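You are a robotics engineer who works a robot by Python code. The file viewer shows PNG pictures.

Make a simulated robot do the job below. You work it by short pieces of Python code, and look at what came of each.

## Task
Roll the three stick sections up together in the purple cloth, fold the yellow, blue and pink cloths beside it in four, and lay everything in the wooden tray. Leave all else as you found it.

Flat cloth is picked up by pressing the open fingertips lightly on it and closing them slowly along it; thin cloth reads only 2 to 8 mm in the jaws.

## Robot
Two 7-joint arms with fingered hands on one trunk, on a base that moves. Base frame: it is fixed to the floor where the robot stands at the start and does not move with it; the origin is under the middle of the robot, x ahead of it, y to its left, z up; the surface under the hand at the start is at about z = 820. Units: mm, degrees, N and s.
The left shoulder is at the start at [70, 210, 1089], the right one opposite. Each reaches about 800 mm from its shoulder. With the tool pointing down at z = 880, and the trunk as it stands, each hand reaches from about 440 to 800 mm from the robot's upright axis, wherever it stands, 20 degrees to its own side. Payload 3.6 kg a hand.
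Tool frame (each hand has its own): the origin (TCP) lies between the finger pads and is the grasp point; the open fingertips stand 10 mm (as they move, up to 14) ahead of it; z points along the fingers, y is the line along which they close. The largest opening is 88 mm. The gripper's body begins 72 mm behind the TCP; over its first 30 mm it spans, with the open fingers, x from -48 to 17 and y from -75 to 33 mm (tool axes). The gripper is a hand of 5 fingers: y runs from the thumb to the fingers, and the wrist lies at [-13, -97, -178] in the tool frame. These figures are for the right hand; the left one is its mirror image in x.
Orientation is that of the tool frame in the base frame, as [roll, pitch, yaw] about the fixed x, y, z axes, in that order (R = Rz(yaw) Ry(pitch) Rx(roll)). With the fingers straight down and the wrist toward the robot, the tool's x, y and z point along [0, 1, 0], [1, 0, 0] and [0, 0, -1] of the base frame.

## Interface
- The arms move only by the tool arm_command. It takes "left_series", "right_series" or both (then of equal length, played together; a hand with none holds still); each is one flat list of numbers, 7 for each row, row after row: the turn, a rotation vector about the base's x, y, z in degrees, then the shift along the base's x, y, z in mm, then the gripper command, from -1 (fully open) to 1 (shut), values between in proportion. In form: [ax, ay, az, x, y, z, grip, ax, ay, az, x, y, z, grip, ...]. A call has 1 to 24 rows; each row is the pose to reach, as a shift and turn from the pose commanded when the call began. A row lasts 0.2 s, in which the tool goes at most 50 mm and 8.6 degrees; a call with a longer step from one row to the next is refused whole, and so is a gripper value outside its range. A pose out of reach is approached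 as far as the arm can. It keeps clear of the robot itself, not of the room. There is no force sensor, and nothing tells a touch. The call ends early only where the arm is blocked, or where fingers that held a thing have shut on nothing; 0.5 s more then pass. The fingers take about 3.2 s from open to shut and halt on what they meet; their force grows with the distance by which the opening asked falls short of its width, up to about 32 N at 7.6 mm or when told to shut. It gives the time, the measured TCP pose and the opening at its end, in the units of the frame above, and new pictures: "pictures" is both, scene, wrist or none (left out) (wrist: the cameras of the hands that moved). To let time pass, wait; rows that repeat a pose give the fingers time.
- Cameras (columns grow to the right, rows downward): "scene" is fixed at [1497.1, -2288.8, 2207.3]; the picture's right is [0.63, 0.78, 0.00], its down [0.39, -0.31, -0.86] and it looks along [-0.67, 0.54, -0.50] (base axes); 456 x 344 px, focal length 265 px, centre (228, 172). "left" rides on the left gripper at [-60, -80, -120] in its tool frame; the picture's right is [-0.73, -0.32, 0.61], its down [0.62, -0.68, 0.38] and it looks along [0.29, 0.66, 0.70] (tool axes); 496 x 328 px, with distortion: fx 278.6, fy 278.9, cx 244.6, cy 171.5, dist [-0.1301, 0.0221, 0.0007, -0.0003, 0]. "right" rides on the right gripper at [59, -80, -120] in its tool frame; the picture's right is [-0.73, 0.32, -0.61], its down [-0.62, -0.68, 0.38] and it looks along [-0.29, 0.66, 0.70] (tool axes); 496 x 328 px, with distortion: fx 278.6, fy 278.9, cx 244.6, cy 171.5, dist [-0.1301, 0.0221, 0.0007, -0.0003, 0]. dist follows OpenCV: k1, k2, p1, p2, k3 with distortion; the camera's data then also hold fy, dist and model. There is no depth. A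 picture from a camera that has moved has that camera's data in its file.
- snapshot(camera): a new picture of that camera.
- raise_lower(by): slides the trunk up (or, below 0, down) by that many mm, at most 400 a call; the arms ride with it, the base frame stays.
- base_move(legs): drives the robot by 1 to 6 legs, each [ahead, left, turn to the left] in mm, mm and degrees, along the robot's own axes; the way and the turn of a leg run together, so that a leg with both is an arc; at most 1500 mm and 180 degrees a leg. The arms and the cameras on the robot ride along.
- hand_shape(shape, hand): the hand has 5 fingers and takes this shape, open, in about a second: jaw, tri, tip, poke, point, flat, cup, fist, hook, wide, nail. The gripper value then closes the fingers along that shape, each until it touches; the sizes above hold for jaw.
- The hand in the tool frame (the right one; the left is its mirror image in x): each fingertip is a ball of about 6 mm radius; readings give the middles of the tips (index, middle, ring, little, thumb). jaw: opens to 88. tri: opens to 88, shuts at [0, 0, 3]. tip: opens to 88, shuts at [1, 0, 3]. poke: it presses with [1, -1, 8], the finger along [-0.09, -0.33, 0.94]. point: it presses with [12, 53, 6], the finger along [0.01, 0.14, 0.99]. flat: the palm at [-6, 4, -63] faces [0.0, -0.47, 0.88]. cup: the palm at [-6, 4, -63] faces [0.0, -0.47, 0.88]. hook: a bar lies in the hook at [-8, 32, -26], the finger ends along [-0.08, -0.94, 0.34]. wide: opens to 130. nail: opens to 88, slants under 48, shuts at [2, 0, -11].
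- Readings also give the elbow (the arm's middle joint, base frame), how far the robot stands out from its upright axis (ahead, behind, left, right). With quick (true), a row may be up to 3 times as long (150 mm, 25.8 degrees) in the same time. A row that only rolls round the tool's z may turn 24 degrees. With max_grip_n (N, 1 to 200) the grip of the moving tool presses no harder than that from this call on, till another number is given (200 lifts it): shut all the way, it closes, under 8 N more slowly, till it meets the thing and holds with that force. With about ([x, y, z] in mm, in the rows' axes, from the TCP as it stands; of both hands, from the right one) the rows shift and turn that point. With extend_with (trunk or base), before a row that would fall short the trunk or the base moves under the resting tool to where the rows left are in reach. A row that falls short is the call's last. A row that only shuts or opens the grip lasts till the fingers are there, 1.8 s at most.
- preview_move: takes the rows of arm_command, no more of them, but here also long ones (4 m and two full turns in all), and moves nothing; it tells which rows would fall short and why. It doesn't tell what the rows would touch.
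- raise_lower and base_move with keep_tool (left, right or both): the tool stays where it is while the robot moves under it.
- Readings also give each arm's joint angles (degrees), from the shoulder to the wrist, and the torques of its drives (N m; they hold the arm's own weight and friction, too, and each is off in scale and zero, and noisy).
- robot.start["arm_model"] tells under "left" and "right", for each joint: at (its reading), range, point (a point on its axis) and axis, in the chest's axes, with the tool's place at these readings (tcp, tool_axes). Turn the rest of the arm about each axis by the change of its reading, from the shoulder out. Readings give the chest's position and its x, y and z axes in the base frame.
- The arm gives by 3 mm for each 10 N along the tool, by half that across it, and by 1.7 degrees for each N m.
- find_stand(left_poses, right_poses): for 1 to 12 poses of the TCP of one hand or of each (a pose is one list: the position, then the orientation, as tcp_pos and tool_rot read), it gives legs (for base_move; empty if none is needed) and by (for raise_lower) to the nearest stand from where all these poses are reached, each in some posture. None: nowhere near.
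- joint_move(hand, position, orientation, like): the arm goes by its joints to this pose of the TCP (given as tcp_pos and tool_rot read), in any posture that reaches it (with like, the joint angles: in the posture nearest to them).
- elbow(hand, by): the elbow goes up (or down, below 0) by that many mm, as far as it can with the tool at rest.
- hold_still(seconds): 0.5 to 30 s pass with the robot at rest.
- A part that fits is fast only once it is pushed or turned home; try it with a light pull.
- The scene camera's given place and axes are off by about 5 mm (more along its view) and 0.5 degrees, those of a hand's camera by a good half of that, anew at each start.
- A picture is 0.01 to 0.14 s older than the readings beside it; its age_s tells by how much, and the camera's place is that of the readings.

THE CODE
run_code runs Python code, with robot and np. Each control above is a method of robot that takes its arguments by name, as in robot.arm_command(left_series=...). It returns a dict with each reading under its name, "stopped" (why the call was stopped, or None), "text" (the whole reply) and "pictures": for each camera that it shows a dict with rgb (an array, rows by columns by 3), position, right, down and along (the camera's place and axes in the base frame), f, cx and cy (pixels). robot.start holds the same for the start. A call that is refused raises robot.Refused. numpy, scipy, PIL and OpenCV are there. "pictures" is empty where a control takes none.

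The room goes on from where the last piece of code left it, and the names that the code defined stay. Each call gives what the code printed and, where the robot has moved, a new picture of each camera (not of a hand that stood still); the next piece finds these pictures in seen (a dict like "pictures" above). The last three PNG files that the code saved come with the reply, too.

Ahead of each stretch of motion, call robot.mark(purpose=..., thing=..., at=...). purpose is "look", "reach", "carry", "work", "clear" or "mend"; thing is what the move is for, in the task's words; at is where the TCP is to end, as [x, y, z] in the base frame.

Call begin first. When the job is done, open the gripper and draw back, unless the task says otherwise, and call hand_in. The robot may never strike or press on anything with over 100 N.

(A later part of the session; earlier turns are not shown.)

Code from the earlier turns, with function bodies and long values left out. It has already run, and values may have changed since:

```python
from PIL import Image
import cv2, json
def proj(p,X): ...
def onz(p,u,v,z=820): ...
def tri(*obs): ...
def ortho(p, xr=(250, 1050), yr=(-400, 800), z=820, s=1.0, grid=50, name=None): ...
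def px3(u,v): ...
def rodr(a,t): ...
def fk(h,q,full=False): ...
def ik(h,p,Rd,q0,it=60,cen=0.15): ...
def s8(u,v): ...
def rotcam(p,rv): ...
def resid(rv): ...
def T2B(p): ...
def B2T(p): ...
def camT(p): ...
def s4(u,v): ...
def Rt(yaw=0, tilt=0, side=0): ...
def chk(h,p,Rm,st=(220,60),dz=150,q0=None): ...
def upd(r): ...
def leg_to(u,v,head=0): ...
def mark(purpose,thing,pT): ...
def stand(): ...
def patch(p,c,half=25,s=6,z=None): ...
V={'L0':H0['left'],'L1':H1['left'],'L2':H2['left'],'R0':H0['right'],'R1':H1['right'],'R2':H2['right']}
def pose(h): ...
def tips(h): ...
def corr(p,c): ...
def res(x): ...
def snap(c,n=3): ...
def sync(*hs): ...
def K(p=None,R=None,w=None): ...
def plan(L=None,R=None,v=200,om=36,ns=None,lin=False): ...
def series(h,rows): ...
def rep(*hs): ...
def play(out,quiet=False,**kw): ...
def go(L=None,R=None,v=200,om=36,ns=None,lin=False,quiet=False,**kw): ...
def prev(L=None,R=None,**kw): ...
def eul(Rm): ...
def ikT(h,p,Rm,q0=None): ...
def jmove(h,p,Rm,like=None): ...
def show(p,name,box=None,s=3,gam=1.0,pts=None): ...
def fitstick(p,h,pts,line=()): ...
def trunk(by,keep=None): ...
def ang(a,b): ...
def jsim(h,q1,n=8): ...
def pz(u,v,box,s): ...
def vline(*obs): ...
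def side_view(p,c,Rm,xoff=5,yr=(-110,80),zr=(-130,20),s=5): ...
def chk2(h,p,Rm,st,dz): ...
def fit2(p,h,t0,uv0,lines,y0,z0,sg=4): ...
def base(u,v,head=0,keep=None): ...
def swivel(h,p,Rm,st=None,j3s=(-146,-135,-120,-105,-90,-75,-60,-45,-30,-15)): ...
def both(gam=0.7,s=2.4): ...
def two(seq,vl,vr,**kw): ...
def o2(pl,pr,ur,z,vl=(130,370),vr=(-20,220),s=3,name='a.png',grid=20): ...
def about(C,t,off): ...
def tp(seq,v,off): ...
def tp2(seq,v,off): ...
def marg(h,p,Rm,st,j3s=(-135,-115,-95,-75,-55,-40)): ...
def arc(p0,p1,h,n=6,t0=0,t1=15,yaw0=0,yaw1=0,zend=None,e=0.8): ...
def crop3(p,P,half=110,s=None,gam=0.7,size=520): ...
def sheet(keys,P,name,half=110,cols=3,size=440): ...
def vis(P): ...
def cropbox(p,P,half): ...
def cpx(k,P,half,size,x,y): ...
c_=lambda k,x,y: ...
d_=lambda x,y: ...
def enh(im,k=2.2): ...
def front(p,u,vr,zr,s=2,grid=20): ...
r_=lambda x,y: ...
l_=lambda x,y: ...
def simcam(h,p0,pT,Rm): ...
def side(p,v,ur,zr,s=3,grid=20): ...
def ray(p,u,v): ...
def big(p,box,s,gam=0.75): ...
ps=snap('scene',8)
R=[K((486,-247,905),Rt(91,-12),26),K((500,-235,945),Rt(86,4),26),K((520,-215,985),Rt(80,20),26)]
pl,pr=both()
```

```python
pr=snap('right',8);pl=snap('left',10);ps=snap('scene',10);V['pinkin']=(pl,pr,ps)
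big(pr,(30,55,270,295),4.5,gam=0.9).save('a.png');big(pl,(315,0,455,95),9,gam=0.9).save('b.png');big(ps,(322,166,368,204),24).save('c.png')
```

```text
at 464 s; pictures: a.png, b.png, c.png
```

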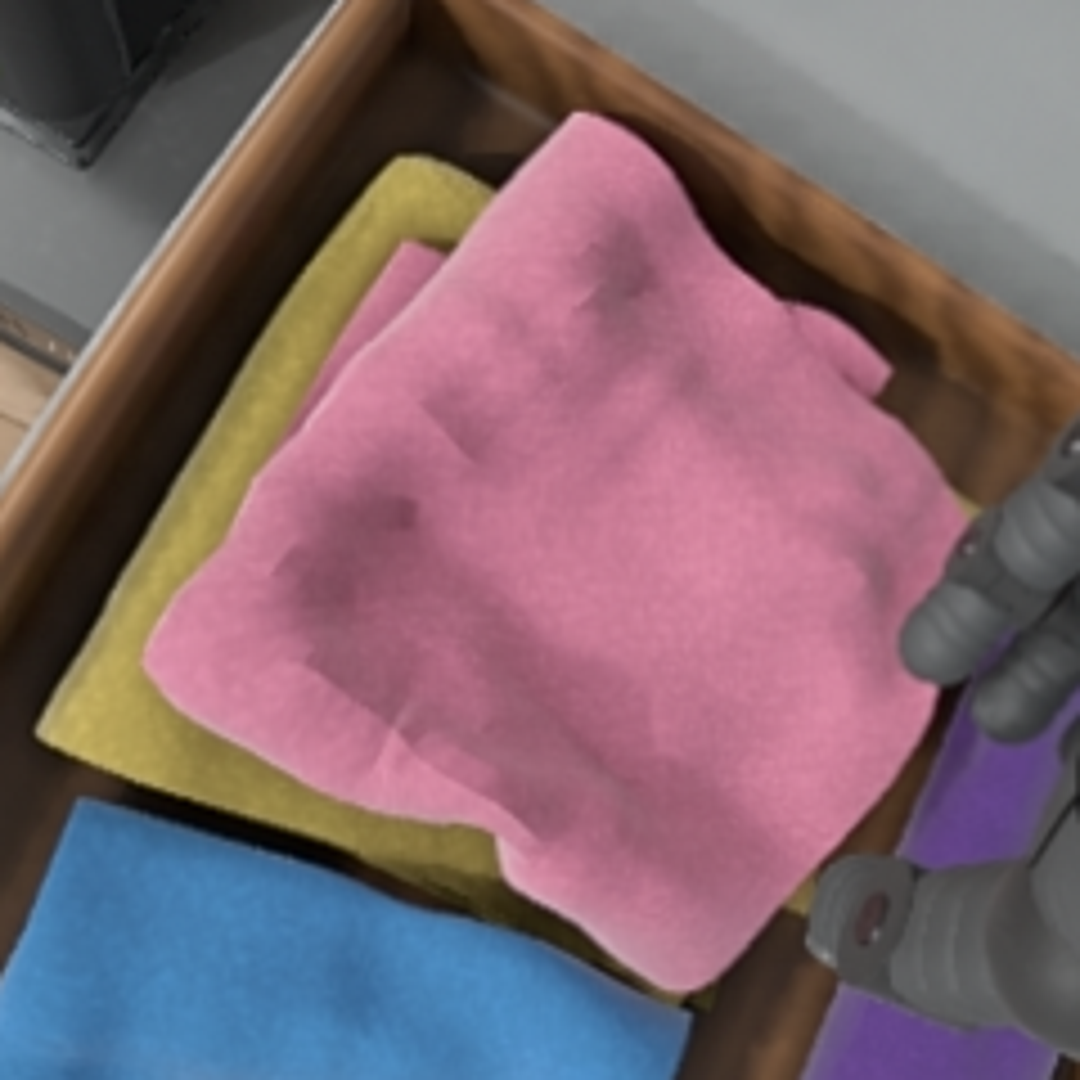

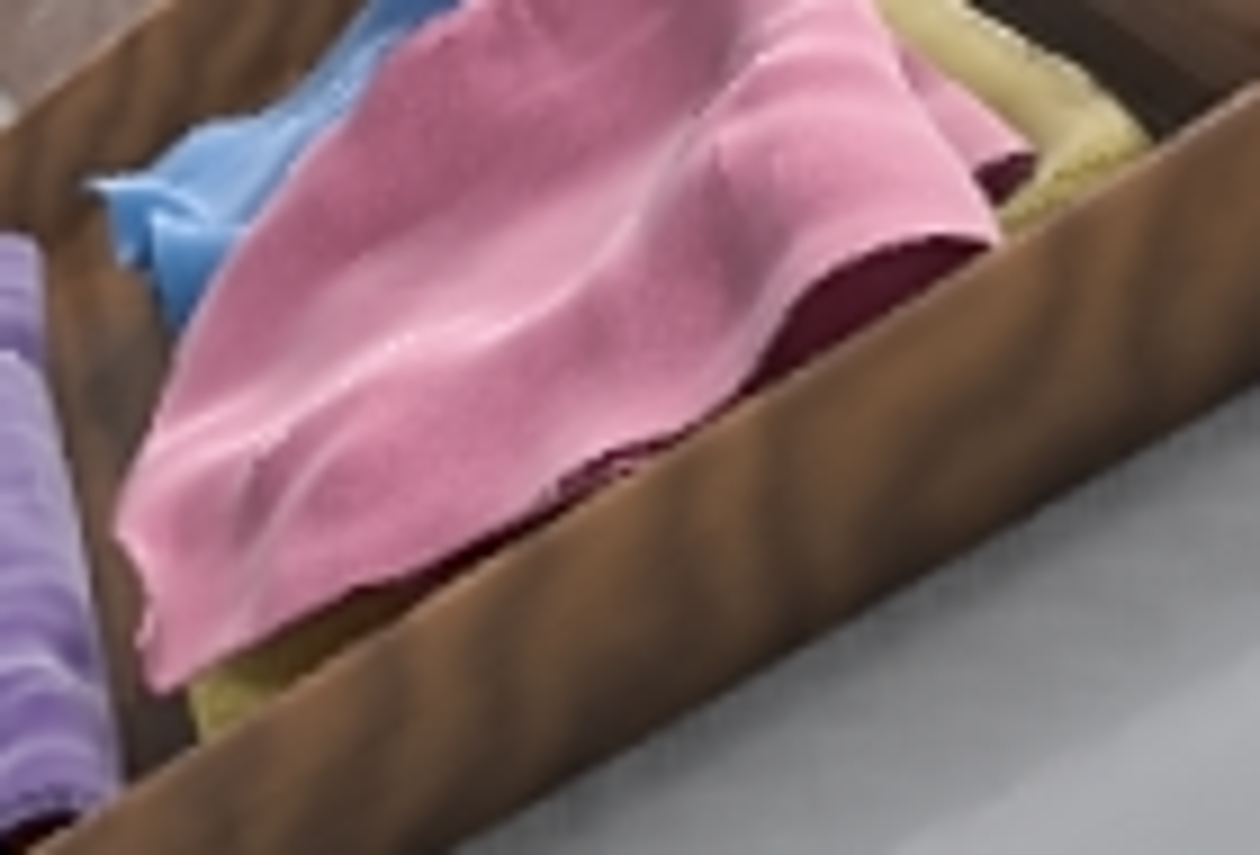

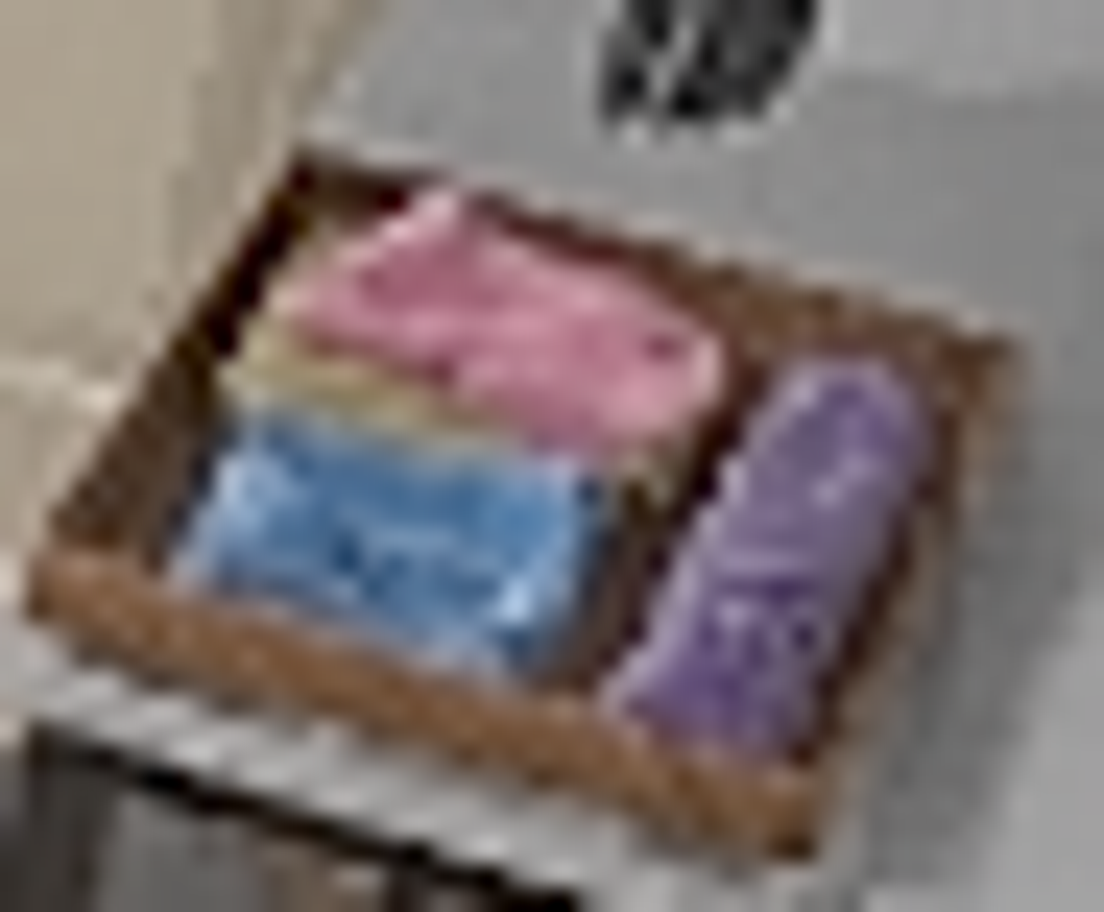

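```python
def A(x,y):return (pr,30+x/4.5-0.5,55+y/4.5-0.5)
def B(x,y):return (pl,315+x/9-0.5,y/9-0.5)
for n,a,b in [('upper near',(575,113),(995,243)),('lower near',(405,242),(1035,153)),('upper far',(968,520),(160,692)),('upper crest',(645,140),(880,245)),('yellow near fold',(400,155),(1145,138))]:
    X,e=tri(A(*a),B(*b));print(n,X.round(),np.round(e,1))
for z in(850,860,870): print(z,[onz(pr,*A(*q)[1:],z).round().tolist() for q in[(892,372),(145,660),(690,990),(935,700)]])
print(list(V.keys()))
```

```text
upper near [ 437. -103.  855.] [0.8 0.8]
lower near [ 421. -145.  842.] [0.6 0.6]
upper far [ 572. -135.  848.] [4.9 4.9]
upper crest [ 452. -103.  864.] [0.7 0.7]
yellow near fold [ 410. -129.  843.] [0.5 0.5]
850 [[531.0, -113.0, 850.0], [421.0, -247.0, 850.0], [550.0, -263.0, 850.0], [576.0, -180.0, 850.0]]
860 [[529.0, -118.0, 860.0], [422.0, -247.0, 860.0], [546.0, -262.0, 860.0], [572.0, -183.0, 860.0]]
870 [[526.0, -122.0, 870.0], [423.0, -247.0, 870.0], [543.0, -261.0, 870.0], [568.0, -185.0, 870.0]]
['L0', 'L1', 'L2', 'R0', 'R1', 'R2', 'L3', 'L4', 'L5', 'L6', 'L7', 'L8', 'R8', 'L9', 'R9', 'R10', 'R11', 'L11', 'L12', 'L13', 'L14', 'L20', 'R20', 'L21', 'R21', 'L22', 'L23', 'R23', 'L30', 'R30', 'L31', 'R31', 'L32', 'R32', 'R33', 'R34', 'R35', 'R36', 'R37', 'R38', 'R39', 'L40', 'R40', 'R41', 'L42', 'R42', 'L43', 'R43', 'L44', 'R44', 'L45', 'R45', 'L46', 'R46', 'L47', 'R47', 'L48', 'R48', 'L49', 'R49', 'L50', 'R50', 'L51', 'R51', 'R52', 'R53', 'R54', 'R55', 'L60', 'R60', 'L61', 'R61', 'L62', 'R62', 'L63', 'R63', 'L64', 'R64', 'L65', 'R65', 'L66', 'R66', 'L67', 'R67', 'L68', 'R68', 'L69', 'R69', 'L70', 'R70', 'pinkhalf', 'pinkin']
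at 464 s; pictures: none, as the robot has not moved
```

```python
tg=np.array([(560,-135,848),(570,-190,848),(550,-255,848)],float)
s_=np.array(stand(),float)
def free(h,uv):
    # picture area not covered by the own hand
    x,y=uv
    if h=='left': x=496-x
    return 15<x<480 and 12<y<316 and (x<200 or (y<105) or (x<240 and y<150))
res=[]
for h,p0,sg in(('left',pl,-1),('right',pr,1)):
  for u in(680,730,780):
    for v in((20,-30,-80) if h=='left' else (-250,-300,-350)):
      for z in(880,910):
        for yaw in(100,120,140,160):
          for t in(-30,-15,0):
            Rm=Rt(sg*yaw,t);q=simcam(h,p0,(u,v,z),Rm);uv=proj(q,tg)
            if not all(free(h,a) for a in uv):continue
            d=q['position']-tg[1];el=np.degrees(np.arctan2(d[2],d[0]))
            if el>48:continue
            res.append((el,np.linalg.norm(d),h,(u,v,z),yaw*sg,t,uv[1].round().tolist()))
res.sort(key=lambda r:r[0]);print(len(res))
import time;t0=time.time();n=0
for r in res:
    if time.time()-t0>40:break
    sw=swivel(r[2],r[3],Rt(r[4],r[5]),s_,(-115,-95,-75))
    m=max([a[1] for a in sw],default=-99)
    if m>8:
        print(round(r[0]),round(r[1]),r[2:],round(m));n+=1
        if n>25:break
```

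```text
137
37 378 ('left', (730, 20, 880), -100, -30, [338.0, 73.0]) 15
45 387 ('left', (730, 20, 910), -100, -30, [352.0, 91.0]) 19
45 343 ('left', (730, -30, 910), -100, -30, [373.0, 92.0]) 19
46 368 ('left', (730, 20, 880), -100, -15, [307.0, 34.0]) 27
46 325 ('left', (730, -30, 880), -100, -15, [329.0, 36.0]) 17
at 464 s; pictures: none, as the robot has not moved
```

```python
good=[]
for k,p in V.items():
    if not isinstance(p,dict):continue
    uv=proj(p,np.array([(410,-120,840),(410,-262,840),(565,-255,840),(565,-120,840)],float))
    ins=((uv[:,0]>0)&(uv[:,0]<496)&(uv[:,1]>0)&(uv[:,1]<328))
    c=proj(p,np.array((470,-190,845.)));
    if ins.sum()>=2 and 0<c[0]<496 and 0<c[1]<328:
        col=p['rgb'][int(c[1]),int(c[0])];print(k,np.round(p['position']),ins.astype(int),col)
        if col[0]>100 and col[2]<0.7*col[1]:good.append(k)
print(good)
ims=[np.array(ortho(V[k],(385,600),(-300,-80),842,s=2.4,grid=20)) for k in good[-2:]]+[np.array(ortho(pr,(385,600),(-300,-80),842,s=2.4,grid=20))]
Image.fromarray(np.hstack(ims)).save('a.png')
ims=[np.array(ortho(V[k],(385,600),(-300,-80),842,s=2.4,grid=20)) for k in good[:3]]
Image.fromarray(np.hstack(ims)).save('b.png')
```

```text
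R9 [ 501. -255. 1121.] [1 0 0 1] [124  83  53]
R34 [ 430. -383. 1125.] [1 1 1 1] [118  80  51]
R35 [ 430. -210. 1034.] [1 1 0 1] [156 140  76]
R36 [ 431. -161. 1009.] [1 0 0 1] [163 146  72]
R37 [ 452. -199. 1119.] [1 1 1 1] [157 141  67]
R52 [ 432. -462. 1096.] [1 1 1 1] [142 129  75]
R53 [ 433. -290. 1010.] [1 1 1 1] [147 133  71]
R54 [ 435. -561. 1103.] [0 1 1 1] [149 137  84]
R55 [ 464. -365. 1116.] [0 1 1 1] [153 138  73]
L65 [ 515.  258. 1207.] [1 1 1 1] [174 155  86]
['R9', 'R34', 'R35', 'R36', 'R37', 'R52', 'R53', 'R54', 'R55', 'L65']
at 464 s; pictures: a.png, b.png
```

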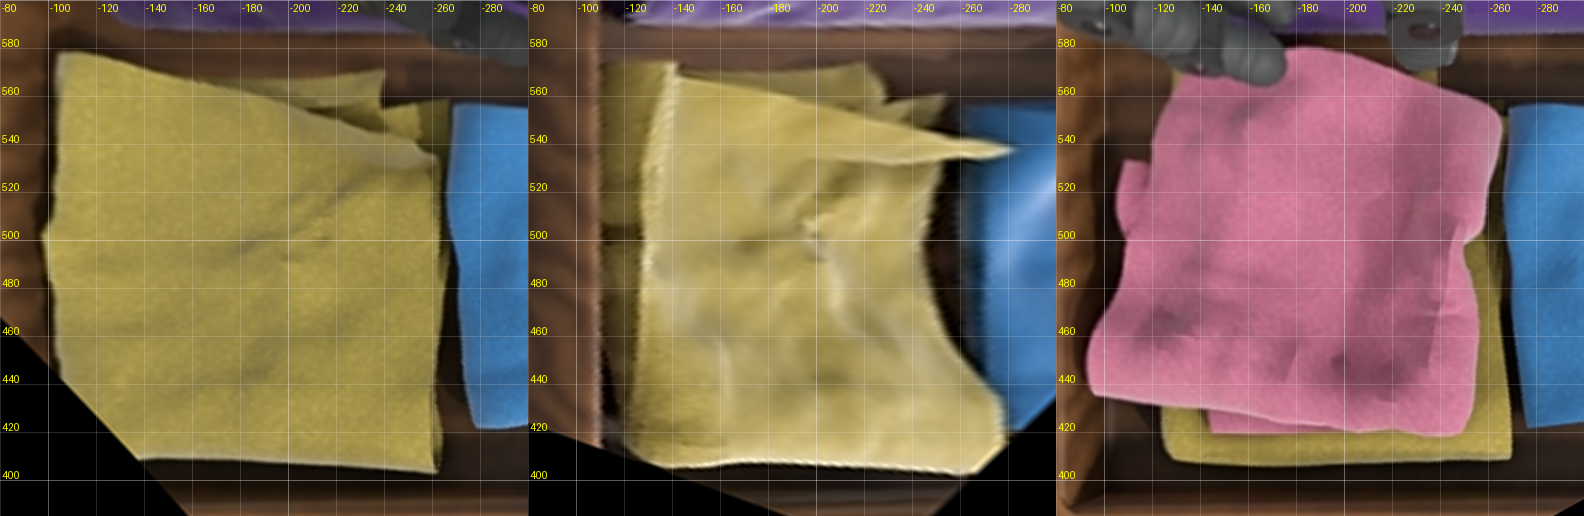

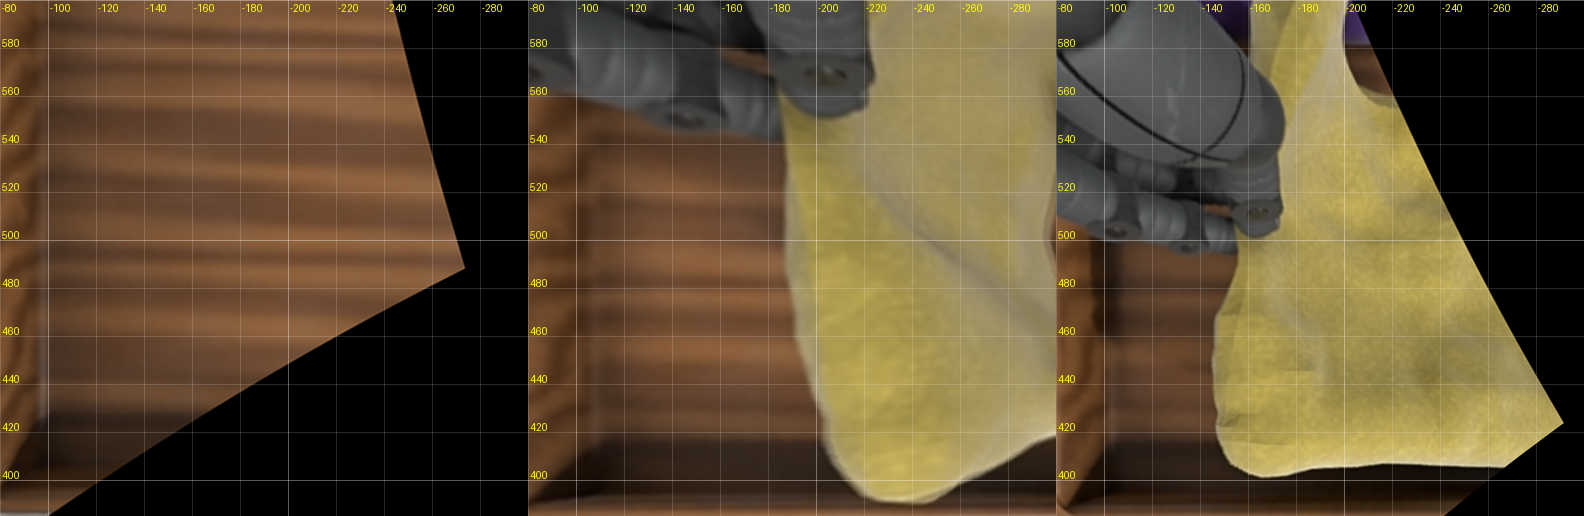

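```python
res=[]
for h,p0,sg in(('left',pl,-1),('right',pr,1)):
  for u in(660,700,740):
    for v in((20,-30,-80) if h=='left' else (-200,-250,-300)):
      for z in(900,930):
        for yaw in(70,90,110):
          for t in(-15,0,15):
           for sd in(-35,-20,0,20,35):
            Rm=Rt(sg*yaw,t,sd);q=simcam(h,p0,(u,v,z),Rm);uv=proj(q,tg)
            if not all(free(h,a) for a in uv):continue
            d=q['position']-tg[1];el=np.degrees(np.arctan2(d[2],d[0]))
            if el>56:continue
            res.append((el,np.linalg.norm(d),h,(u,v,z),yaw*sg,t,sd,uv[1].round().tolist()))
res.sort(key=lambda r:r[0]+r[1]/12);print(len(res))
t0=time.time();n=0
for i,r in enumerate(res):
    if time.time()-t0>50:print('timeout at',i);break
    sw=swivel(r[2],r[3],Rt(r[4],r[5],r[6]),s_,(-95,-65))
    m=max([a[1] for a in sw],default=-99)
    if m>6:
        print(round(r[0]),round(r[1]),r[2:],round(m));n+=1
        if n>20:break
```

```text
237
52 282 ('left', (740, -80, 900), -90, -15, 0, [414.0, 37.0]) 13
44 391 ('left', (740, 20, 900), -110, -15, 0, [291.0, 62.0]) 7
52 334 ('left', (700, -30, 900), -110, -15, 0, [293.0, 87.0]) 21
52 342 ('left', (740, -30, 930), -110, -15, 20, [338.0, 30.0]) 31
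55 319 ('left', (740, -30, 900), -70, 0, -20, [434.0, 60.0]) 15
54 332 ('left', (700, -30, 900), -90, -15, -20, [335.0, 102.0]) 15
49 403 ('left', (740, 20, 930), -110, -15, 0, [304.0, 78.0]) 14
55 330 ('left', (700, -30, 900), -70, -15, -35, [379.0, 139.0]) 19
53 365 ('left', (740, 20, 900), -70, -15, -20, [422.0, 69.0]) 28
52 377 ('left', (700, 20, 900), -110, -15, 0, [272.0, 84.0]) 23
55 352 ('left', (740, -30, 930), -110, 0, 0, [296.0, 41.0]) 7
52 384 ('left', (740, 20, 930), -110, -15, 20, [316.0, 35.0]) 32
51 399 ('left', (740, 20, 930), -70, -15, -35, [393.0, 138.0]) 12
54 374 ('left', (700, 20, 900), -90, -15, -20, [315.0, 90.0]) 19
55 372 ('left', (700, 20, 900), -70, -15, -35, [364.0, 121.0]) 18
55 390 ('left', (740, 20, 930), -110, 0, 0, [270.0, 38.0]) 17
at 464 s; pictures: none, as the robot has not moved
```

```python
L=[K((670,95,935),Rt(-86,-24),24),K((728,10,882),Rt(-98,-28),24)]
q=simcam('left',pl,L[1]['p'],L[1]['R']);print(proj(q,tg).round().tolist(),marg('left',L[1]['p'],L[1]['R'],s_))
prev(L=L,v=160)
mark('look','far edge of the folded pink cloth',(728,10,882))
go(L=L,v=160)
pl=snap('left',12);V['pinkfar']=pl
show(pl,'a.png',gam=0.8,s=2.4)
c=proj(pl,np.array((545,-200,848.)));big(pl,(int(c[0]-85),max(int(c[1]-65),0),int(c[0]+85),int(c[1]+65)),7.5,gam=0.8).save('b.png')
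```

```text
[[373.0, 59.0], [343.0, 66.0], [334.0, 57.0]] x/-15/9/22/16/11
9 rows: every row is in reach
t 466.8 rows 9
left T [727.9   6.  882.3] cmd-meas [ 0.1  4.  -0.3] dR 0.4 w 23.5 q [ 55.   5. -74.  39. 131. -58. -99.] el [ 529.  310. 1107.]
at 467 s; pictures: scene, left, a.png, b.png
```

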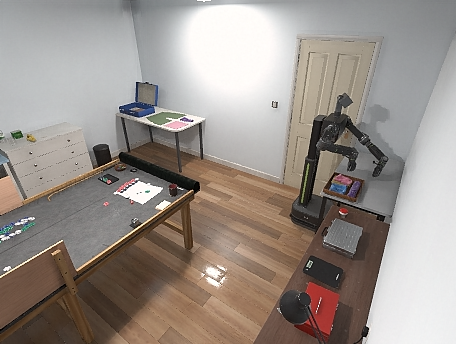

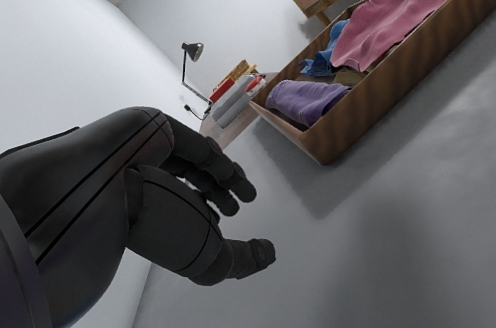

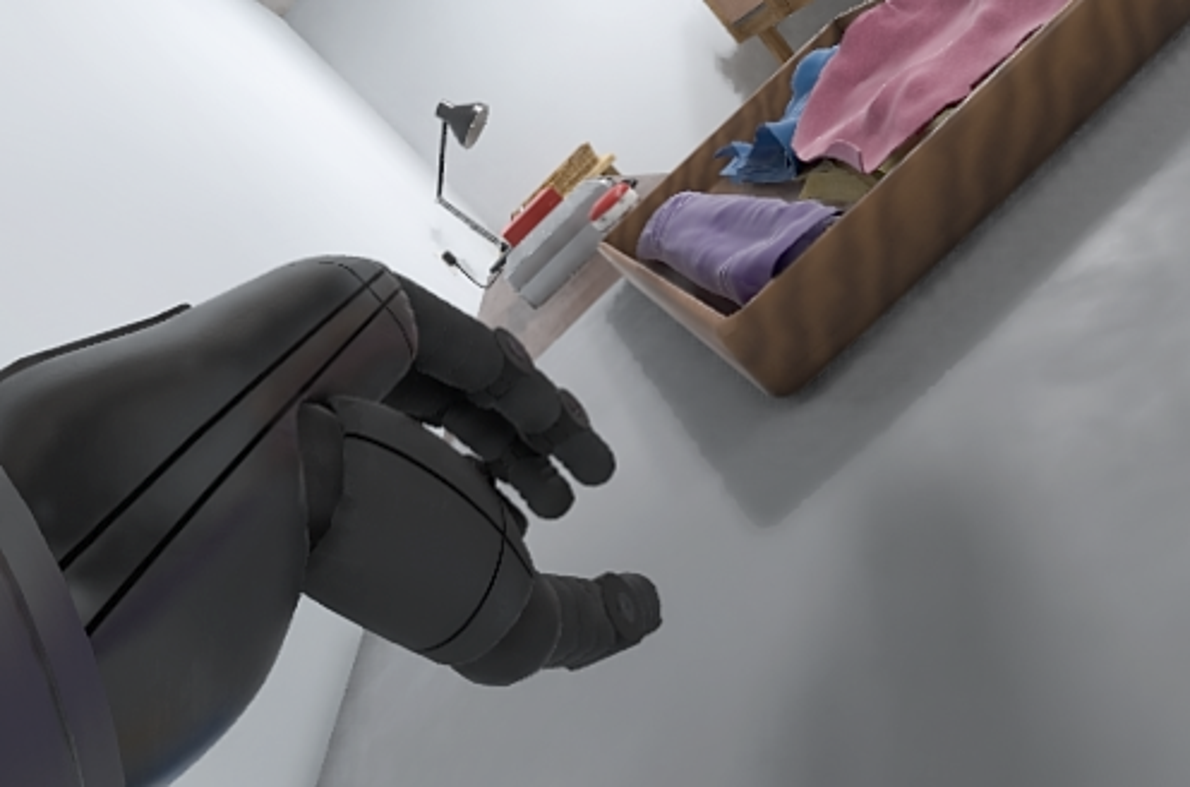

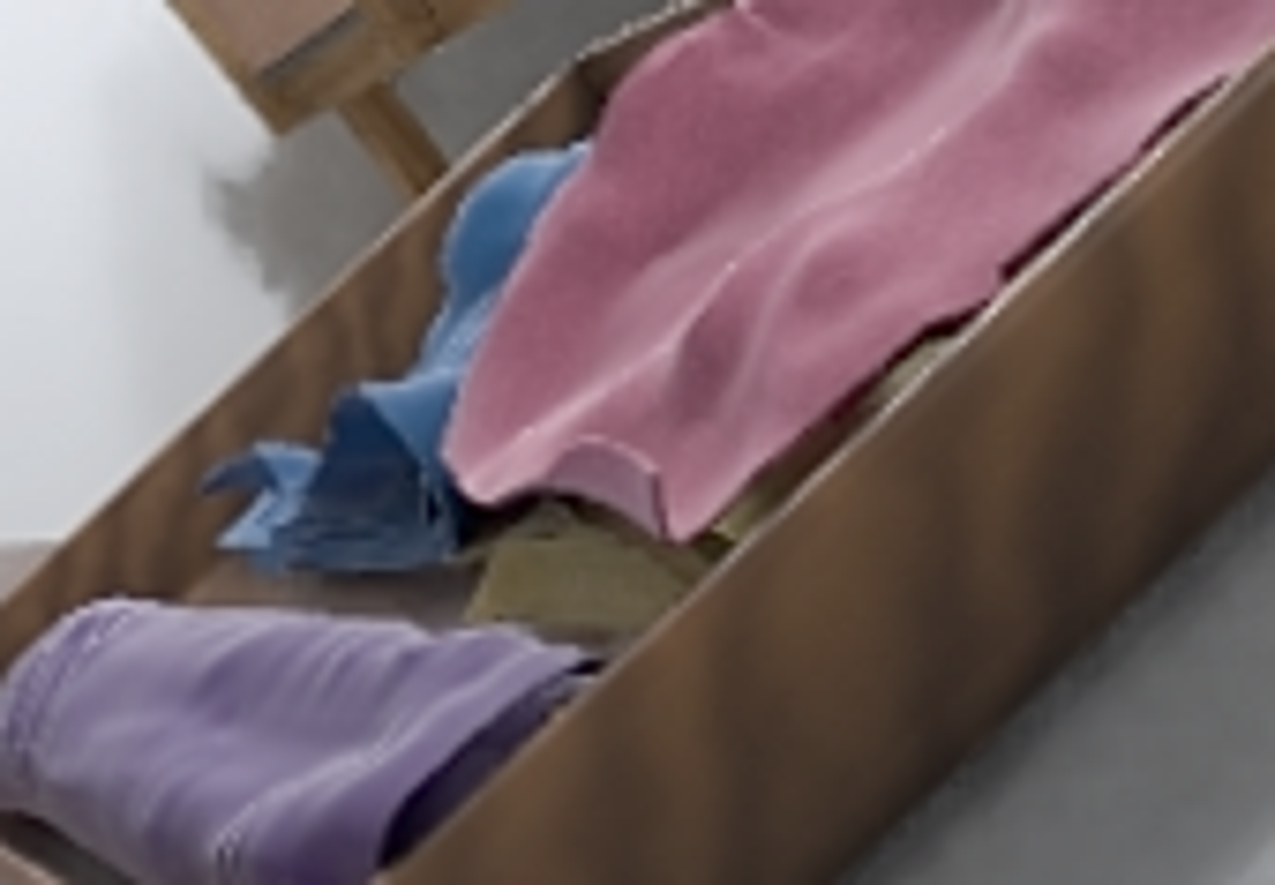

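```python
pl0,pr,ps=V['pinkin'];x0,y0=int(c[0]-85),max(int(c[1]-65),0)
def C(x,y):return (pl,x0+x/7.5-0.5,y0+y/7.5-0.5)
def B(x,y):return (pl0,315+x/9-0.5,y/9-0.5)
for n,obs in [('far bulge',(A(925,720),B(120,535),C(478,503))),('far corner',(B(160,692),C(680,540))),('nose crease',(A(497,832),C(740,8)))]:
    X,e=tri(*obs);print(n,X.round(),np.round(e,1))
for zz in(850,860,870):print(zz,proj(pl,onz(pr,*A(700,985)[1:],zz)).round(1), ((proj(pl,onz(pr,*A(700,985)[1:],zz))-[x0,y0]+.5)*7.5).round())
# earlier views of the hanging / trailing pink for the lower half's far corner
e_=lambda p,box,s:np.array(enh(big(p,box,s,1.0))) if False else None
im=big(pl,(x0+55,y0+45,x0+135,y0+95),15,gam=0.5);im.save('a.png')
im=big(pl0,(322,40,402,90),15,gam=0.5);im.save('b.png')
```

```text
far bulge [ 576. -188.  856.] [3.1 1.3 4.3]
far corner [ 577. -139.  848.] [0.4 0.4]
nose crease [ 483. -242.  880.] [11.2 11.2]
850 [332.1  57.9] [462. 438.]
860 [329.9  50.7] [445. 384.]
870 [327.5  43.4] [428. 329.]
at 467 s; pictures: a.png, b.png
```

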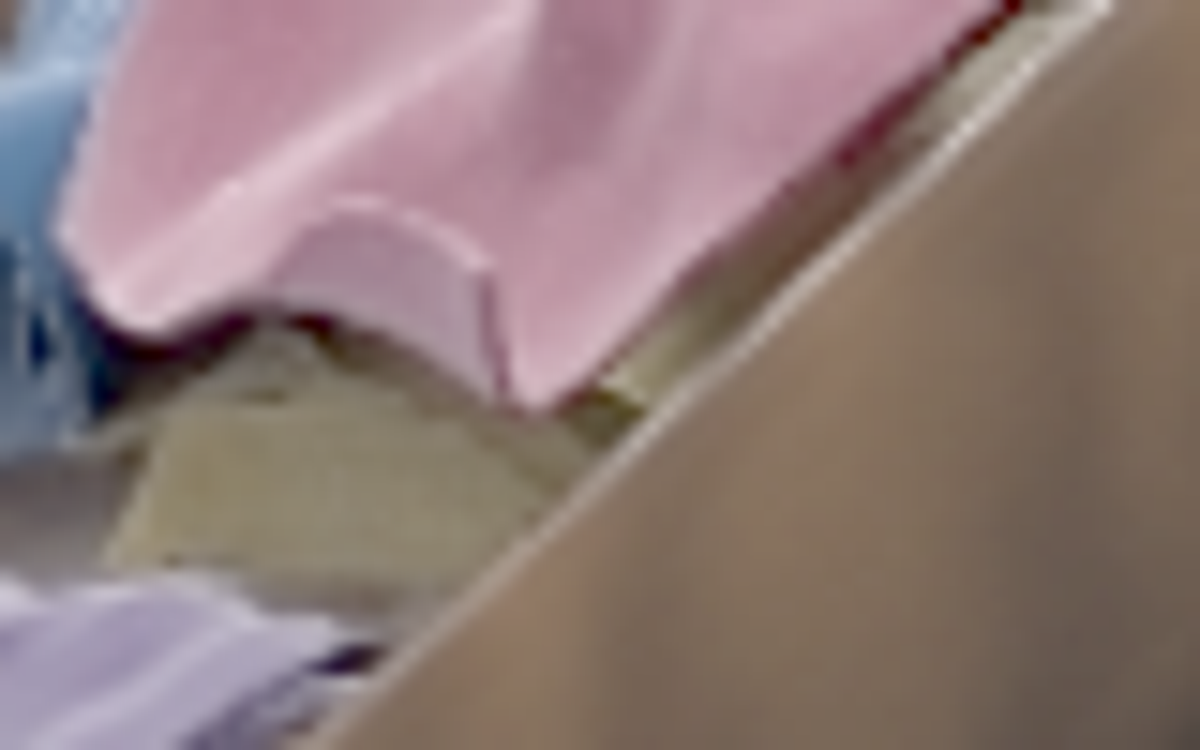

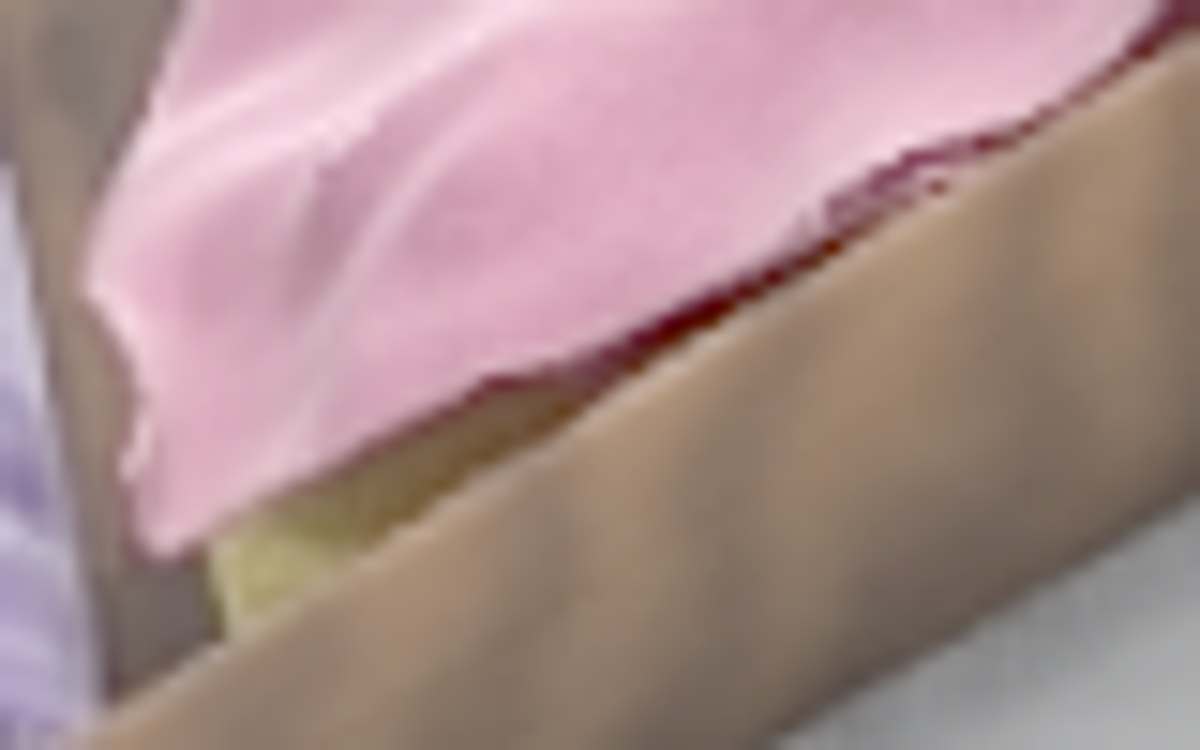

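```python
TT=np.array([(402,-93,850),(402,-439,850),(655,-430,850),(655,-110,850),(560,-420,845),(615,-270,855)],float)
out=[]
for u in(520,560,600,640):
  for v in(-260,-320,-380):
    for z in(1060,1100):
      for yaw in(0,20,40,60,80):
        for t in(10,25,35):
          q=simcam('right',pr,(u,v,z),Rt(yaw,t));uv=proj(q,TT)
          k=sum(free('right',a) for a in uv)
          if k>=5:out.append((-k,np.linalg.norm(np.array((u,v,z))-pose('right')[0])+2*abs(yaw-80)+2*abs(t-20),(u,v,z),yaw,t,uv.round().astype(int).tolist()))
out.sort(key=lambda r:r[:2]);print(len(out))
for r in out[:12]:print(r[0],r[2:],marg('right',r[2],Rt(r[3],r[4]),s_,(-95,-75,-55,-40)))
```

```text
6
-5 ((600, -260, 1100), 60, 35, [[56, 27], [20, 289], [204, 294], [239, 83], [141, 284], [195, 188]]) -9/-14/-19/-25
-5 ((600, -320, 1100), 60, 25, [[45, 13], [-10, 283], [194, 284], [221, 72], [126, 274], [182, 169]]) -3/-5/-7/-9
-5 ((600, -380, 1100), 80, 10, [[110, 19], [-53, 217], [159, 296], [233, 113], [92, 261], [180, 177]]) -6/-7/-8/-9
-5 ((640, -260, 1100), 60, 35, [[24, 21], [-11, 286], [178, 293], [213, 76], [112, 282], [166, 184]]) -8/-15/-22/-29
-5 ((560, -320, 1100), 40, 35, [[32, 29], [90, 286], [259, 235], [224, 24], [198, 244], [217, 137]]) -11/-12/-13/-14
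-5 ((600, -380, 1100), 60, 10, [[24, 19], [-61, 288], [174, 283], [189, 81], [100, 275], [156, 165]]) 2/3/3/4
at 467 s; pictures: none, as the robot has not moved
```

```python
TT=np.array([(425,-270,840),(425,-418,845),(570,-418,845),(555,-270,840),(615,-428,850)],float)
out=[]
for u in(500,540,580,620):
  for v in(-320,-360,-400):
    for z in(1010,1050):
      for yaw in(20,40,60,75):
        for t in(10,20,30):
          q=simcam('right',pr,(u,v,z),Rt(yaw,t));uv=proj(q,TT)
          k=sum(free('right',a) for a in uv)
          if k>=5:out.append((np.linalg.norm(np.array((u,v,z))-pose('right')[0])+1.5*abs(yaw-80)+2*abs(t-20),(u,v,z),yaw,t,uv.round().astype(int).tolist()))
out.sort(key=lambda r:r[0]);print(len(out))
for r in out[:16]:print(r[1:],marg('right',r[1],Rt(r[2],r[3]),s_,(-75,-55,-40)))
```

```text
8
((580, -320, 1050), 75, 30, [[75, 102], [18, 222], [141, 265], [177, 149], [173, 285]]) -2/-3/-5
((540, -360, 1050), 75, 20, [[102, 112], [43, 230], [168, 271], [198, 157], [199, 289]]) 6/10/15
((580, -360, 1010), 75, 30, [[85, 60], [18, 192], [156, 243], [196, 115], [191, 265]]) 5/3/2
((580, -320, 1050), 60, 30, [[52, 132], [33, 263], [161, 271], [165, 151], [196, 281]]) 0/-2/-4
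((580, -360, 1050), 75, 30, [[91, 72], [32, 189], [154, 235], [190, 121], [185, 255]]) -2/-3/-4
((580, -400, 1050), 75, 20, [[86, 69], [22, 181], [149, 229], [182, 117], [181, 249]]) 1/1/2
((540, -400, 1050), 75, 10, [[96, 109], [35, 222], [163, 265], [188, 154], [196, 283]]) 6/10/16
((580, -400, 1050), 75, 30, [[106, 44], [47, 156], [167, 204], [202, 93], [197, 225]]) -2/-3/-3
at 467 s; pictures: none, as the robot has not moved
```

```python
L=[K((690,110,965),Rt(-66,-14),60),K((650,215,1020),Rt(-35,0),88)]
R=[K((530,-285,1015),Rt(76,19),60),K((540,-355,1040),Rt(72,18),88)]
print([ (round(q[2]),round(m),np.round(el)) for q,m,el in swivel('left',L[1]['p'],L[1]['R'],s_,(-115,-95,-75))])
print(marg('right',R[1]['p'],R[1]['R'],s_))
prev(L=L,R=R,v=160)
mark('clear','wooden tray',(540,-355,1040))
go(L=L,R=R,v=160)
pr=snap('right',8);show(pr,'a.png',gam=0.8,s=2.4)
ortho(pr,(380,690),(-460,-80),845,s=2.8,grid=20,name='b.png')
ps=snap('scene',8);big(ps,(305,130,420,220),9).save('c.png')
```

```text
[(-115, 17, array([ 474.,  538., 1292.])), (-95, 17, array([ 462.,  546., 1241.])), (-75, 17, array([ 449.,  543., 1193.]))]
-3/3/7/10/14/20
10 rows: left hand would fall short: row 7, 8, 9, 10 (row 7: joint 3, 5 at its end (1 is at the shoulder); short by 9.0 mm and 3.0 degrees; another posture of the arm reaches the last pose; with extend_with the robot looks for a place from which the rows are in reach)
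t 469.8 rows 10
left T [678.  142.1 984.9] cmd-meas [-28.   72.9  35.1] dR 23.4 w 80.7 q [ 113.   26. -147.  114.  162.   14.  -53.] el [ 543.  433. 1365.]
right T [ 533.8 -314.7 1025.1] cmd-meas [  6.2 -40.3  14.9] dR 2.5 w 85.3 q [ 38. 101. -54. 117. 108. -62. -62.] el [ 262. -413. 1315.]
at 474 s; pictures: scene, right, left, a.png, b.png, c.png
```

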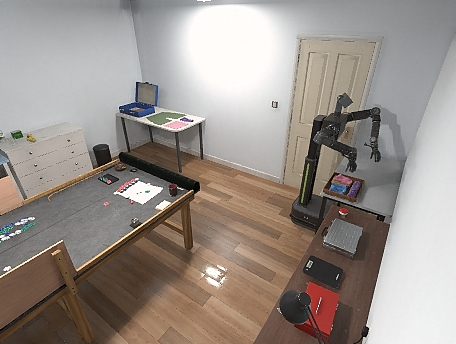

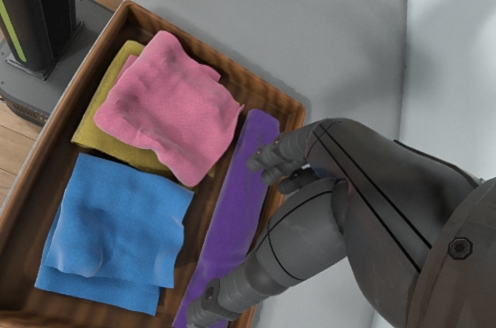

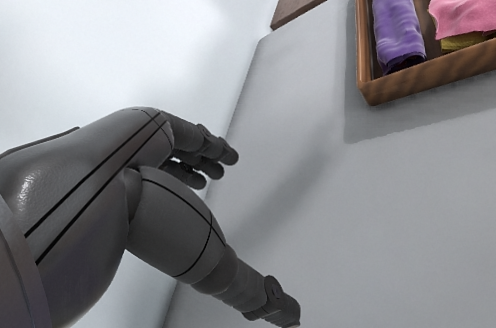

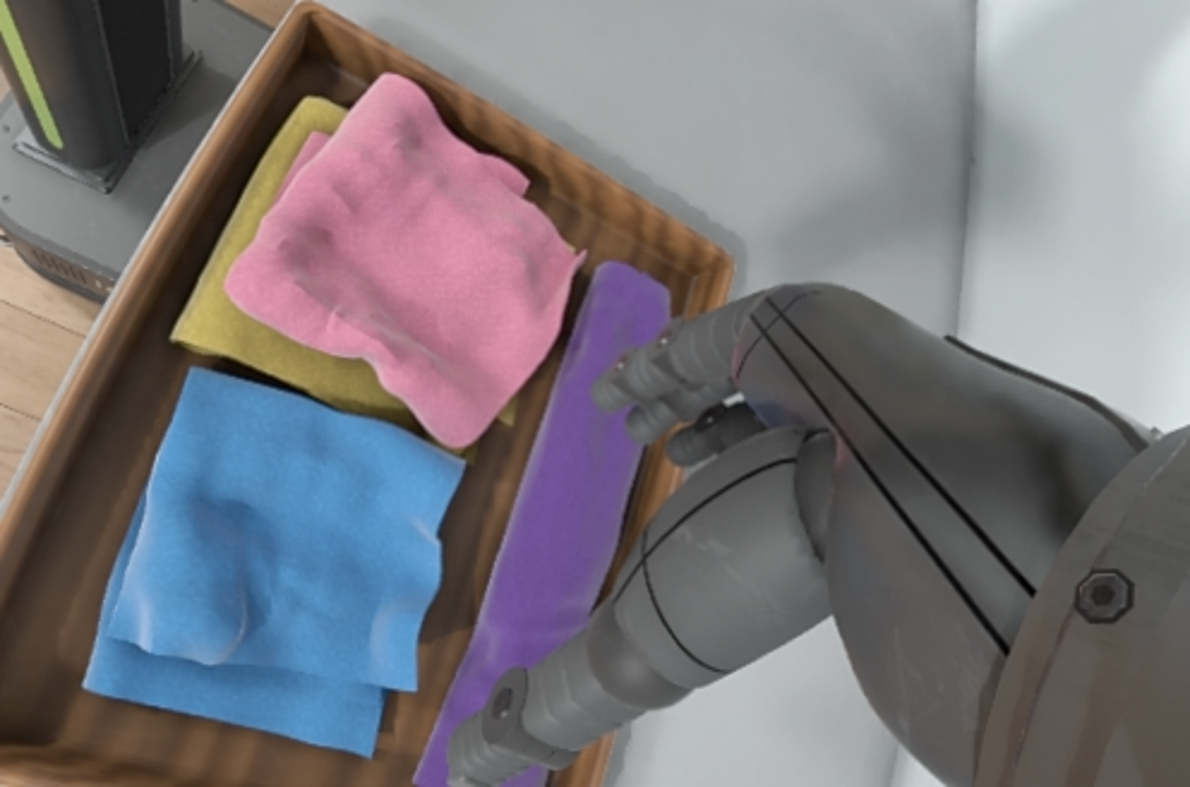

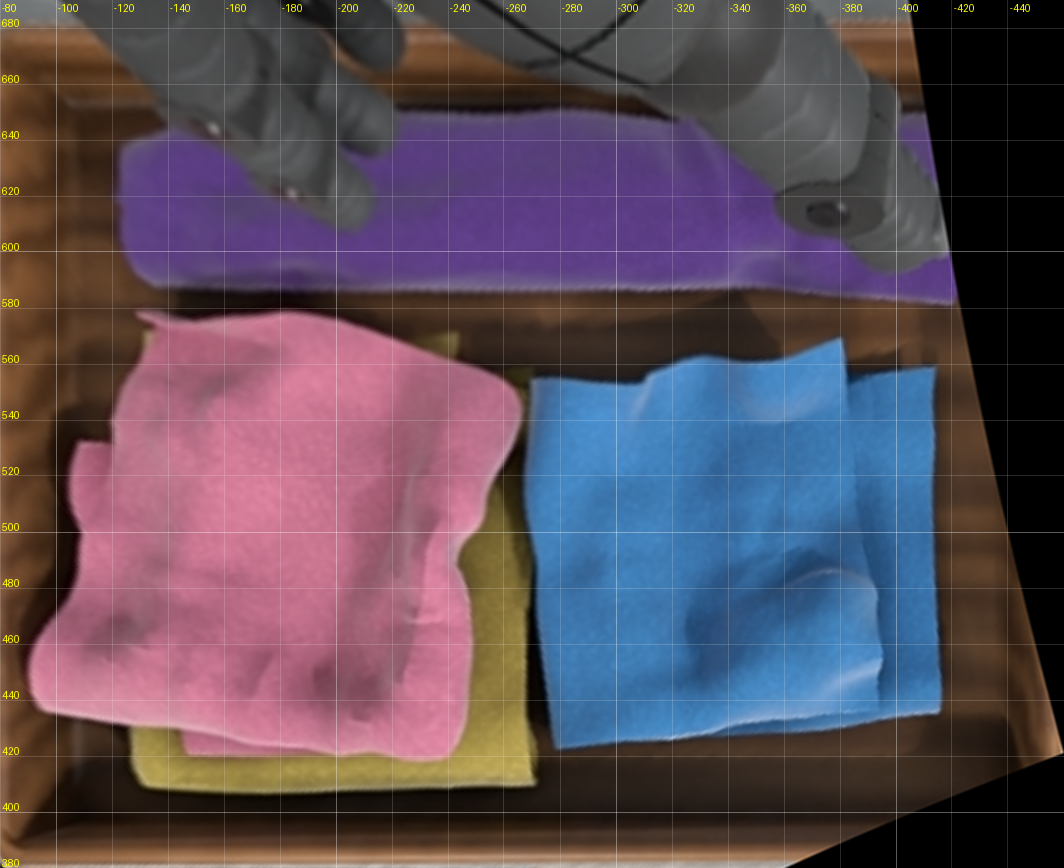

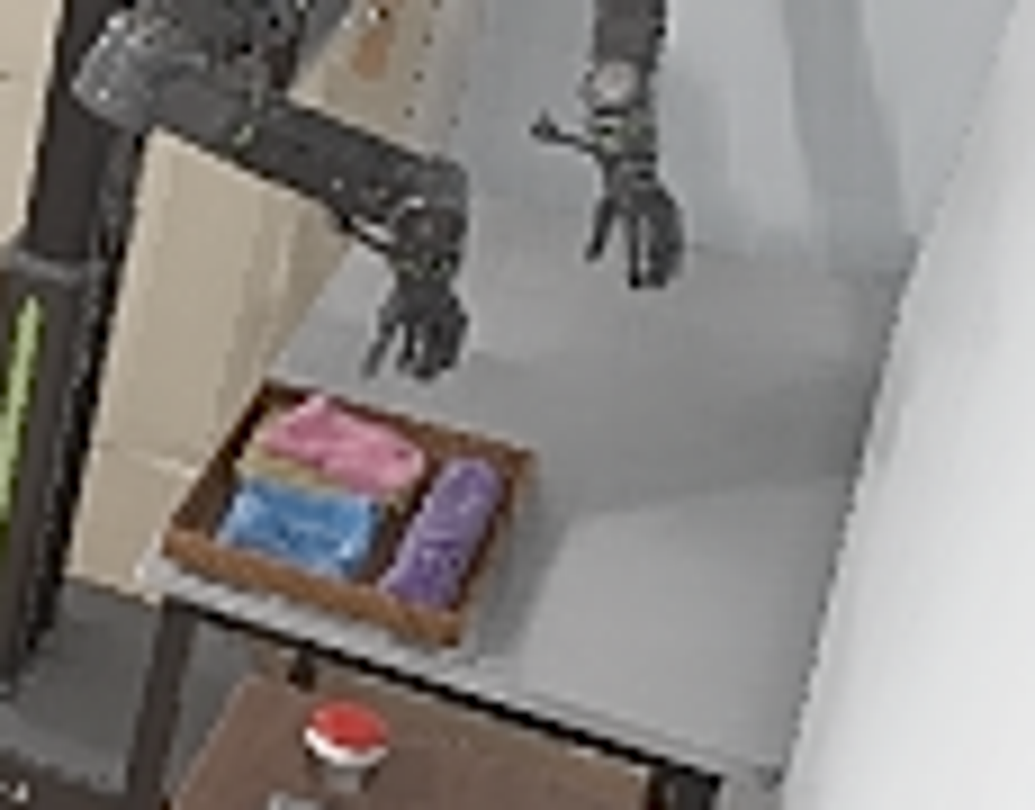

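```python
sync();rep()
a=snap('right',6);time.sleep(2);b=snap('right',6)
d=np.abs(cv2.GaussianBlur(a['rgb'].astype(np.float32),(0,0),1.2)-cv2.GaussianBlur(b['rgb'].astype(np.float32),(0,0),1.2)).max(2)
print('change',d.max(),(d>12).sum(),np.round(a['position'],1),np.round(b['position'],1))
pl=snap('left',8);big(pl,(340,0,496,120),7,gam=0.7).save('a.png')
s0=robot.start['pictures']['scene']['rgb'];s1=snap('scene',8)['rgb']
Image.fromarray(np.hstack([s0,s1]).astype(np.uint8)).resize((456*2*2-100,int(344*2*(456*4-100)/(456*4))),Image.BICUBIC).save('b.png')
```

```text
left T [678.  142.1 984.9] cmd-meas [0. 0. 0.] dR 0.0 w 80.7 q [ 113.   26. -147.  114.  162.   14.  -53.] el [ 543.  433. 1365.]
right T [ 533.8 -314.7 1025.1] cmd-meas [0. 0. 0.] dR 0.0 w 85.3 q [ 38. 101. -54. 117. 108. -62. -62.] el [ 262. -413. 1315.]
change 11.136871 0 [ 466.  -333.7 1165.1] [ 466.  -333.7 1165.1]
at 483 s; pictures: a.png, b.png
```

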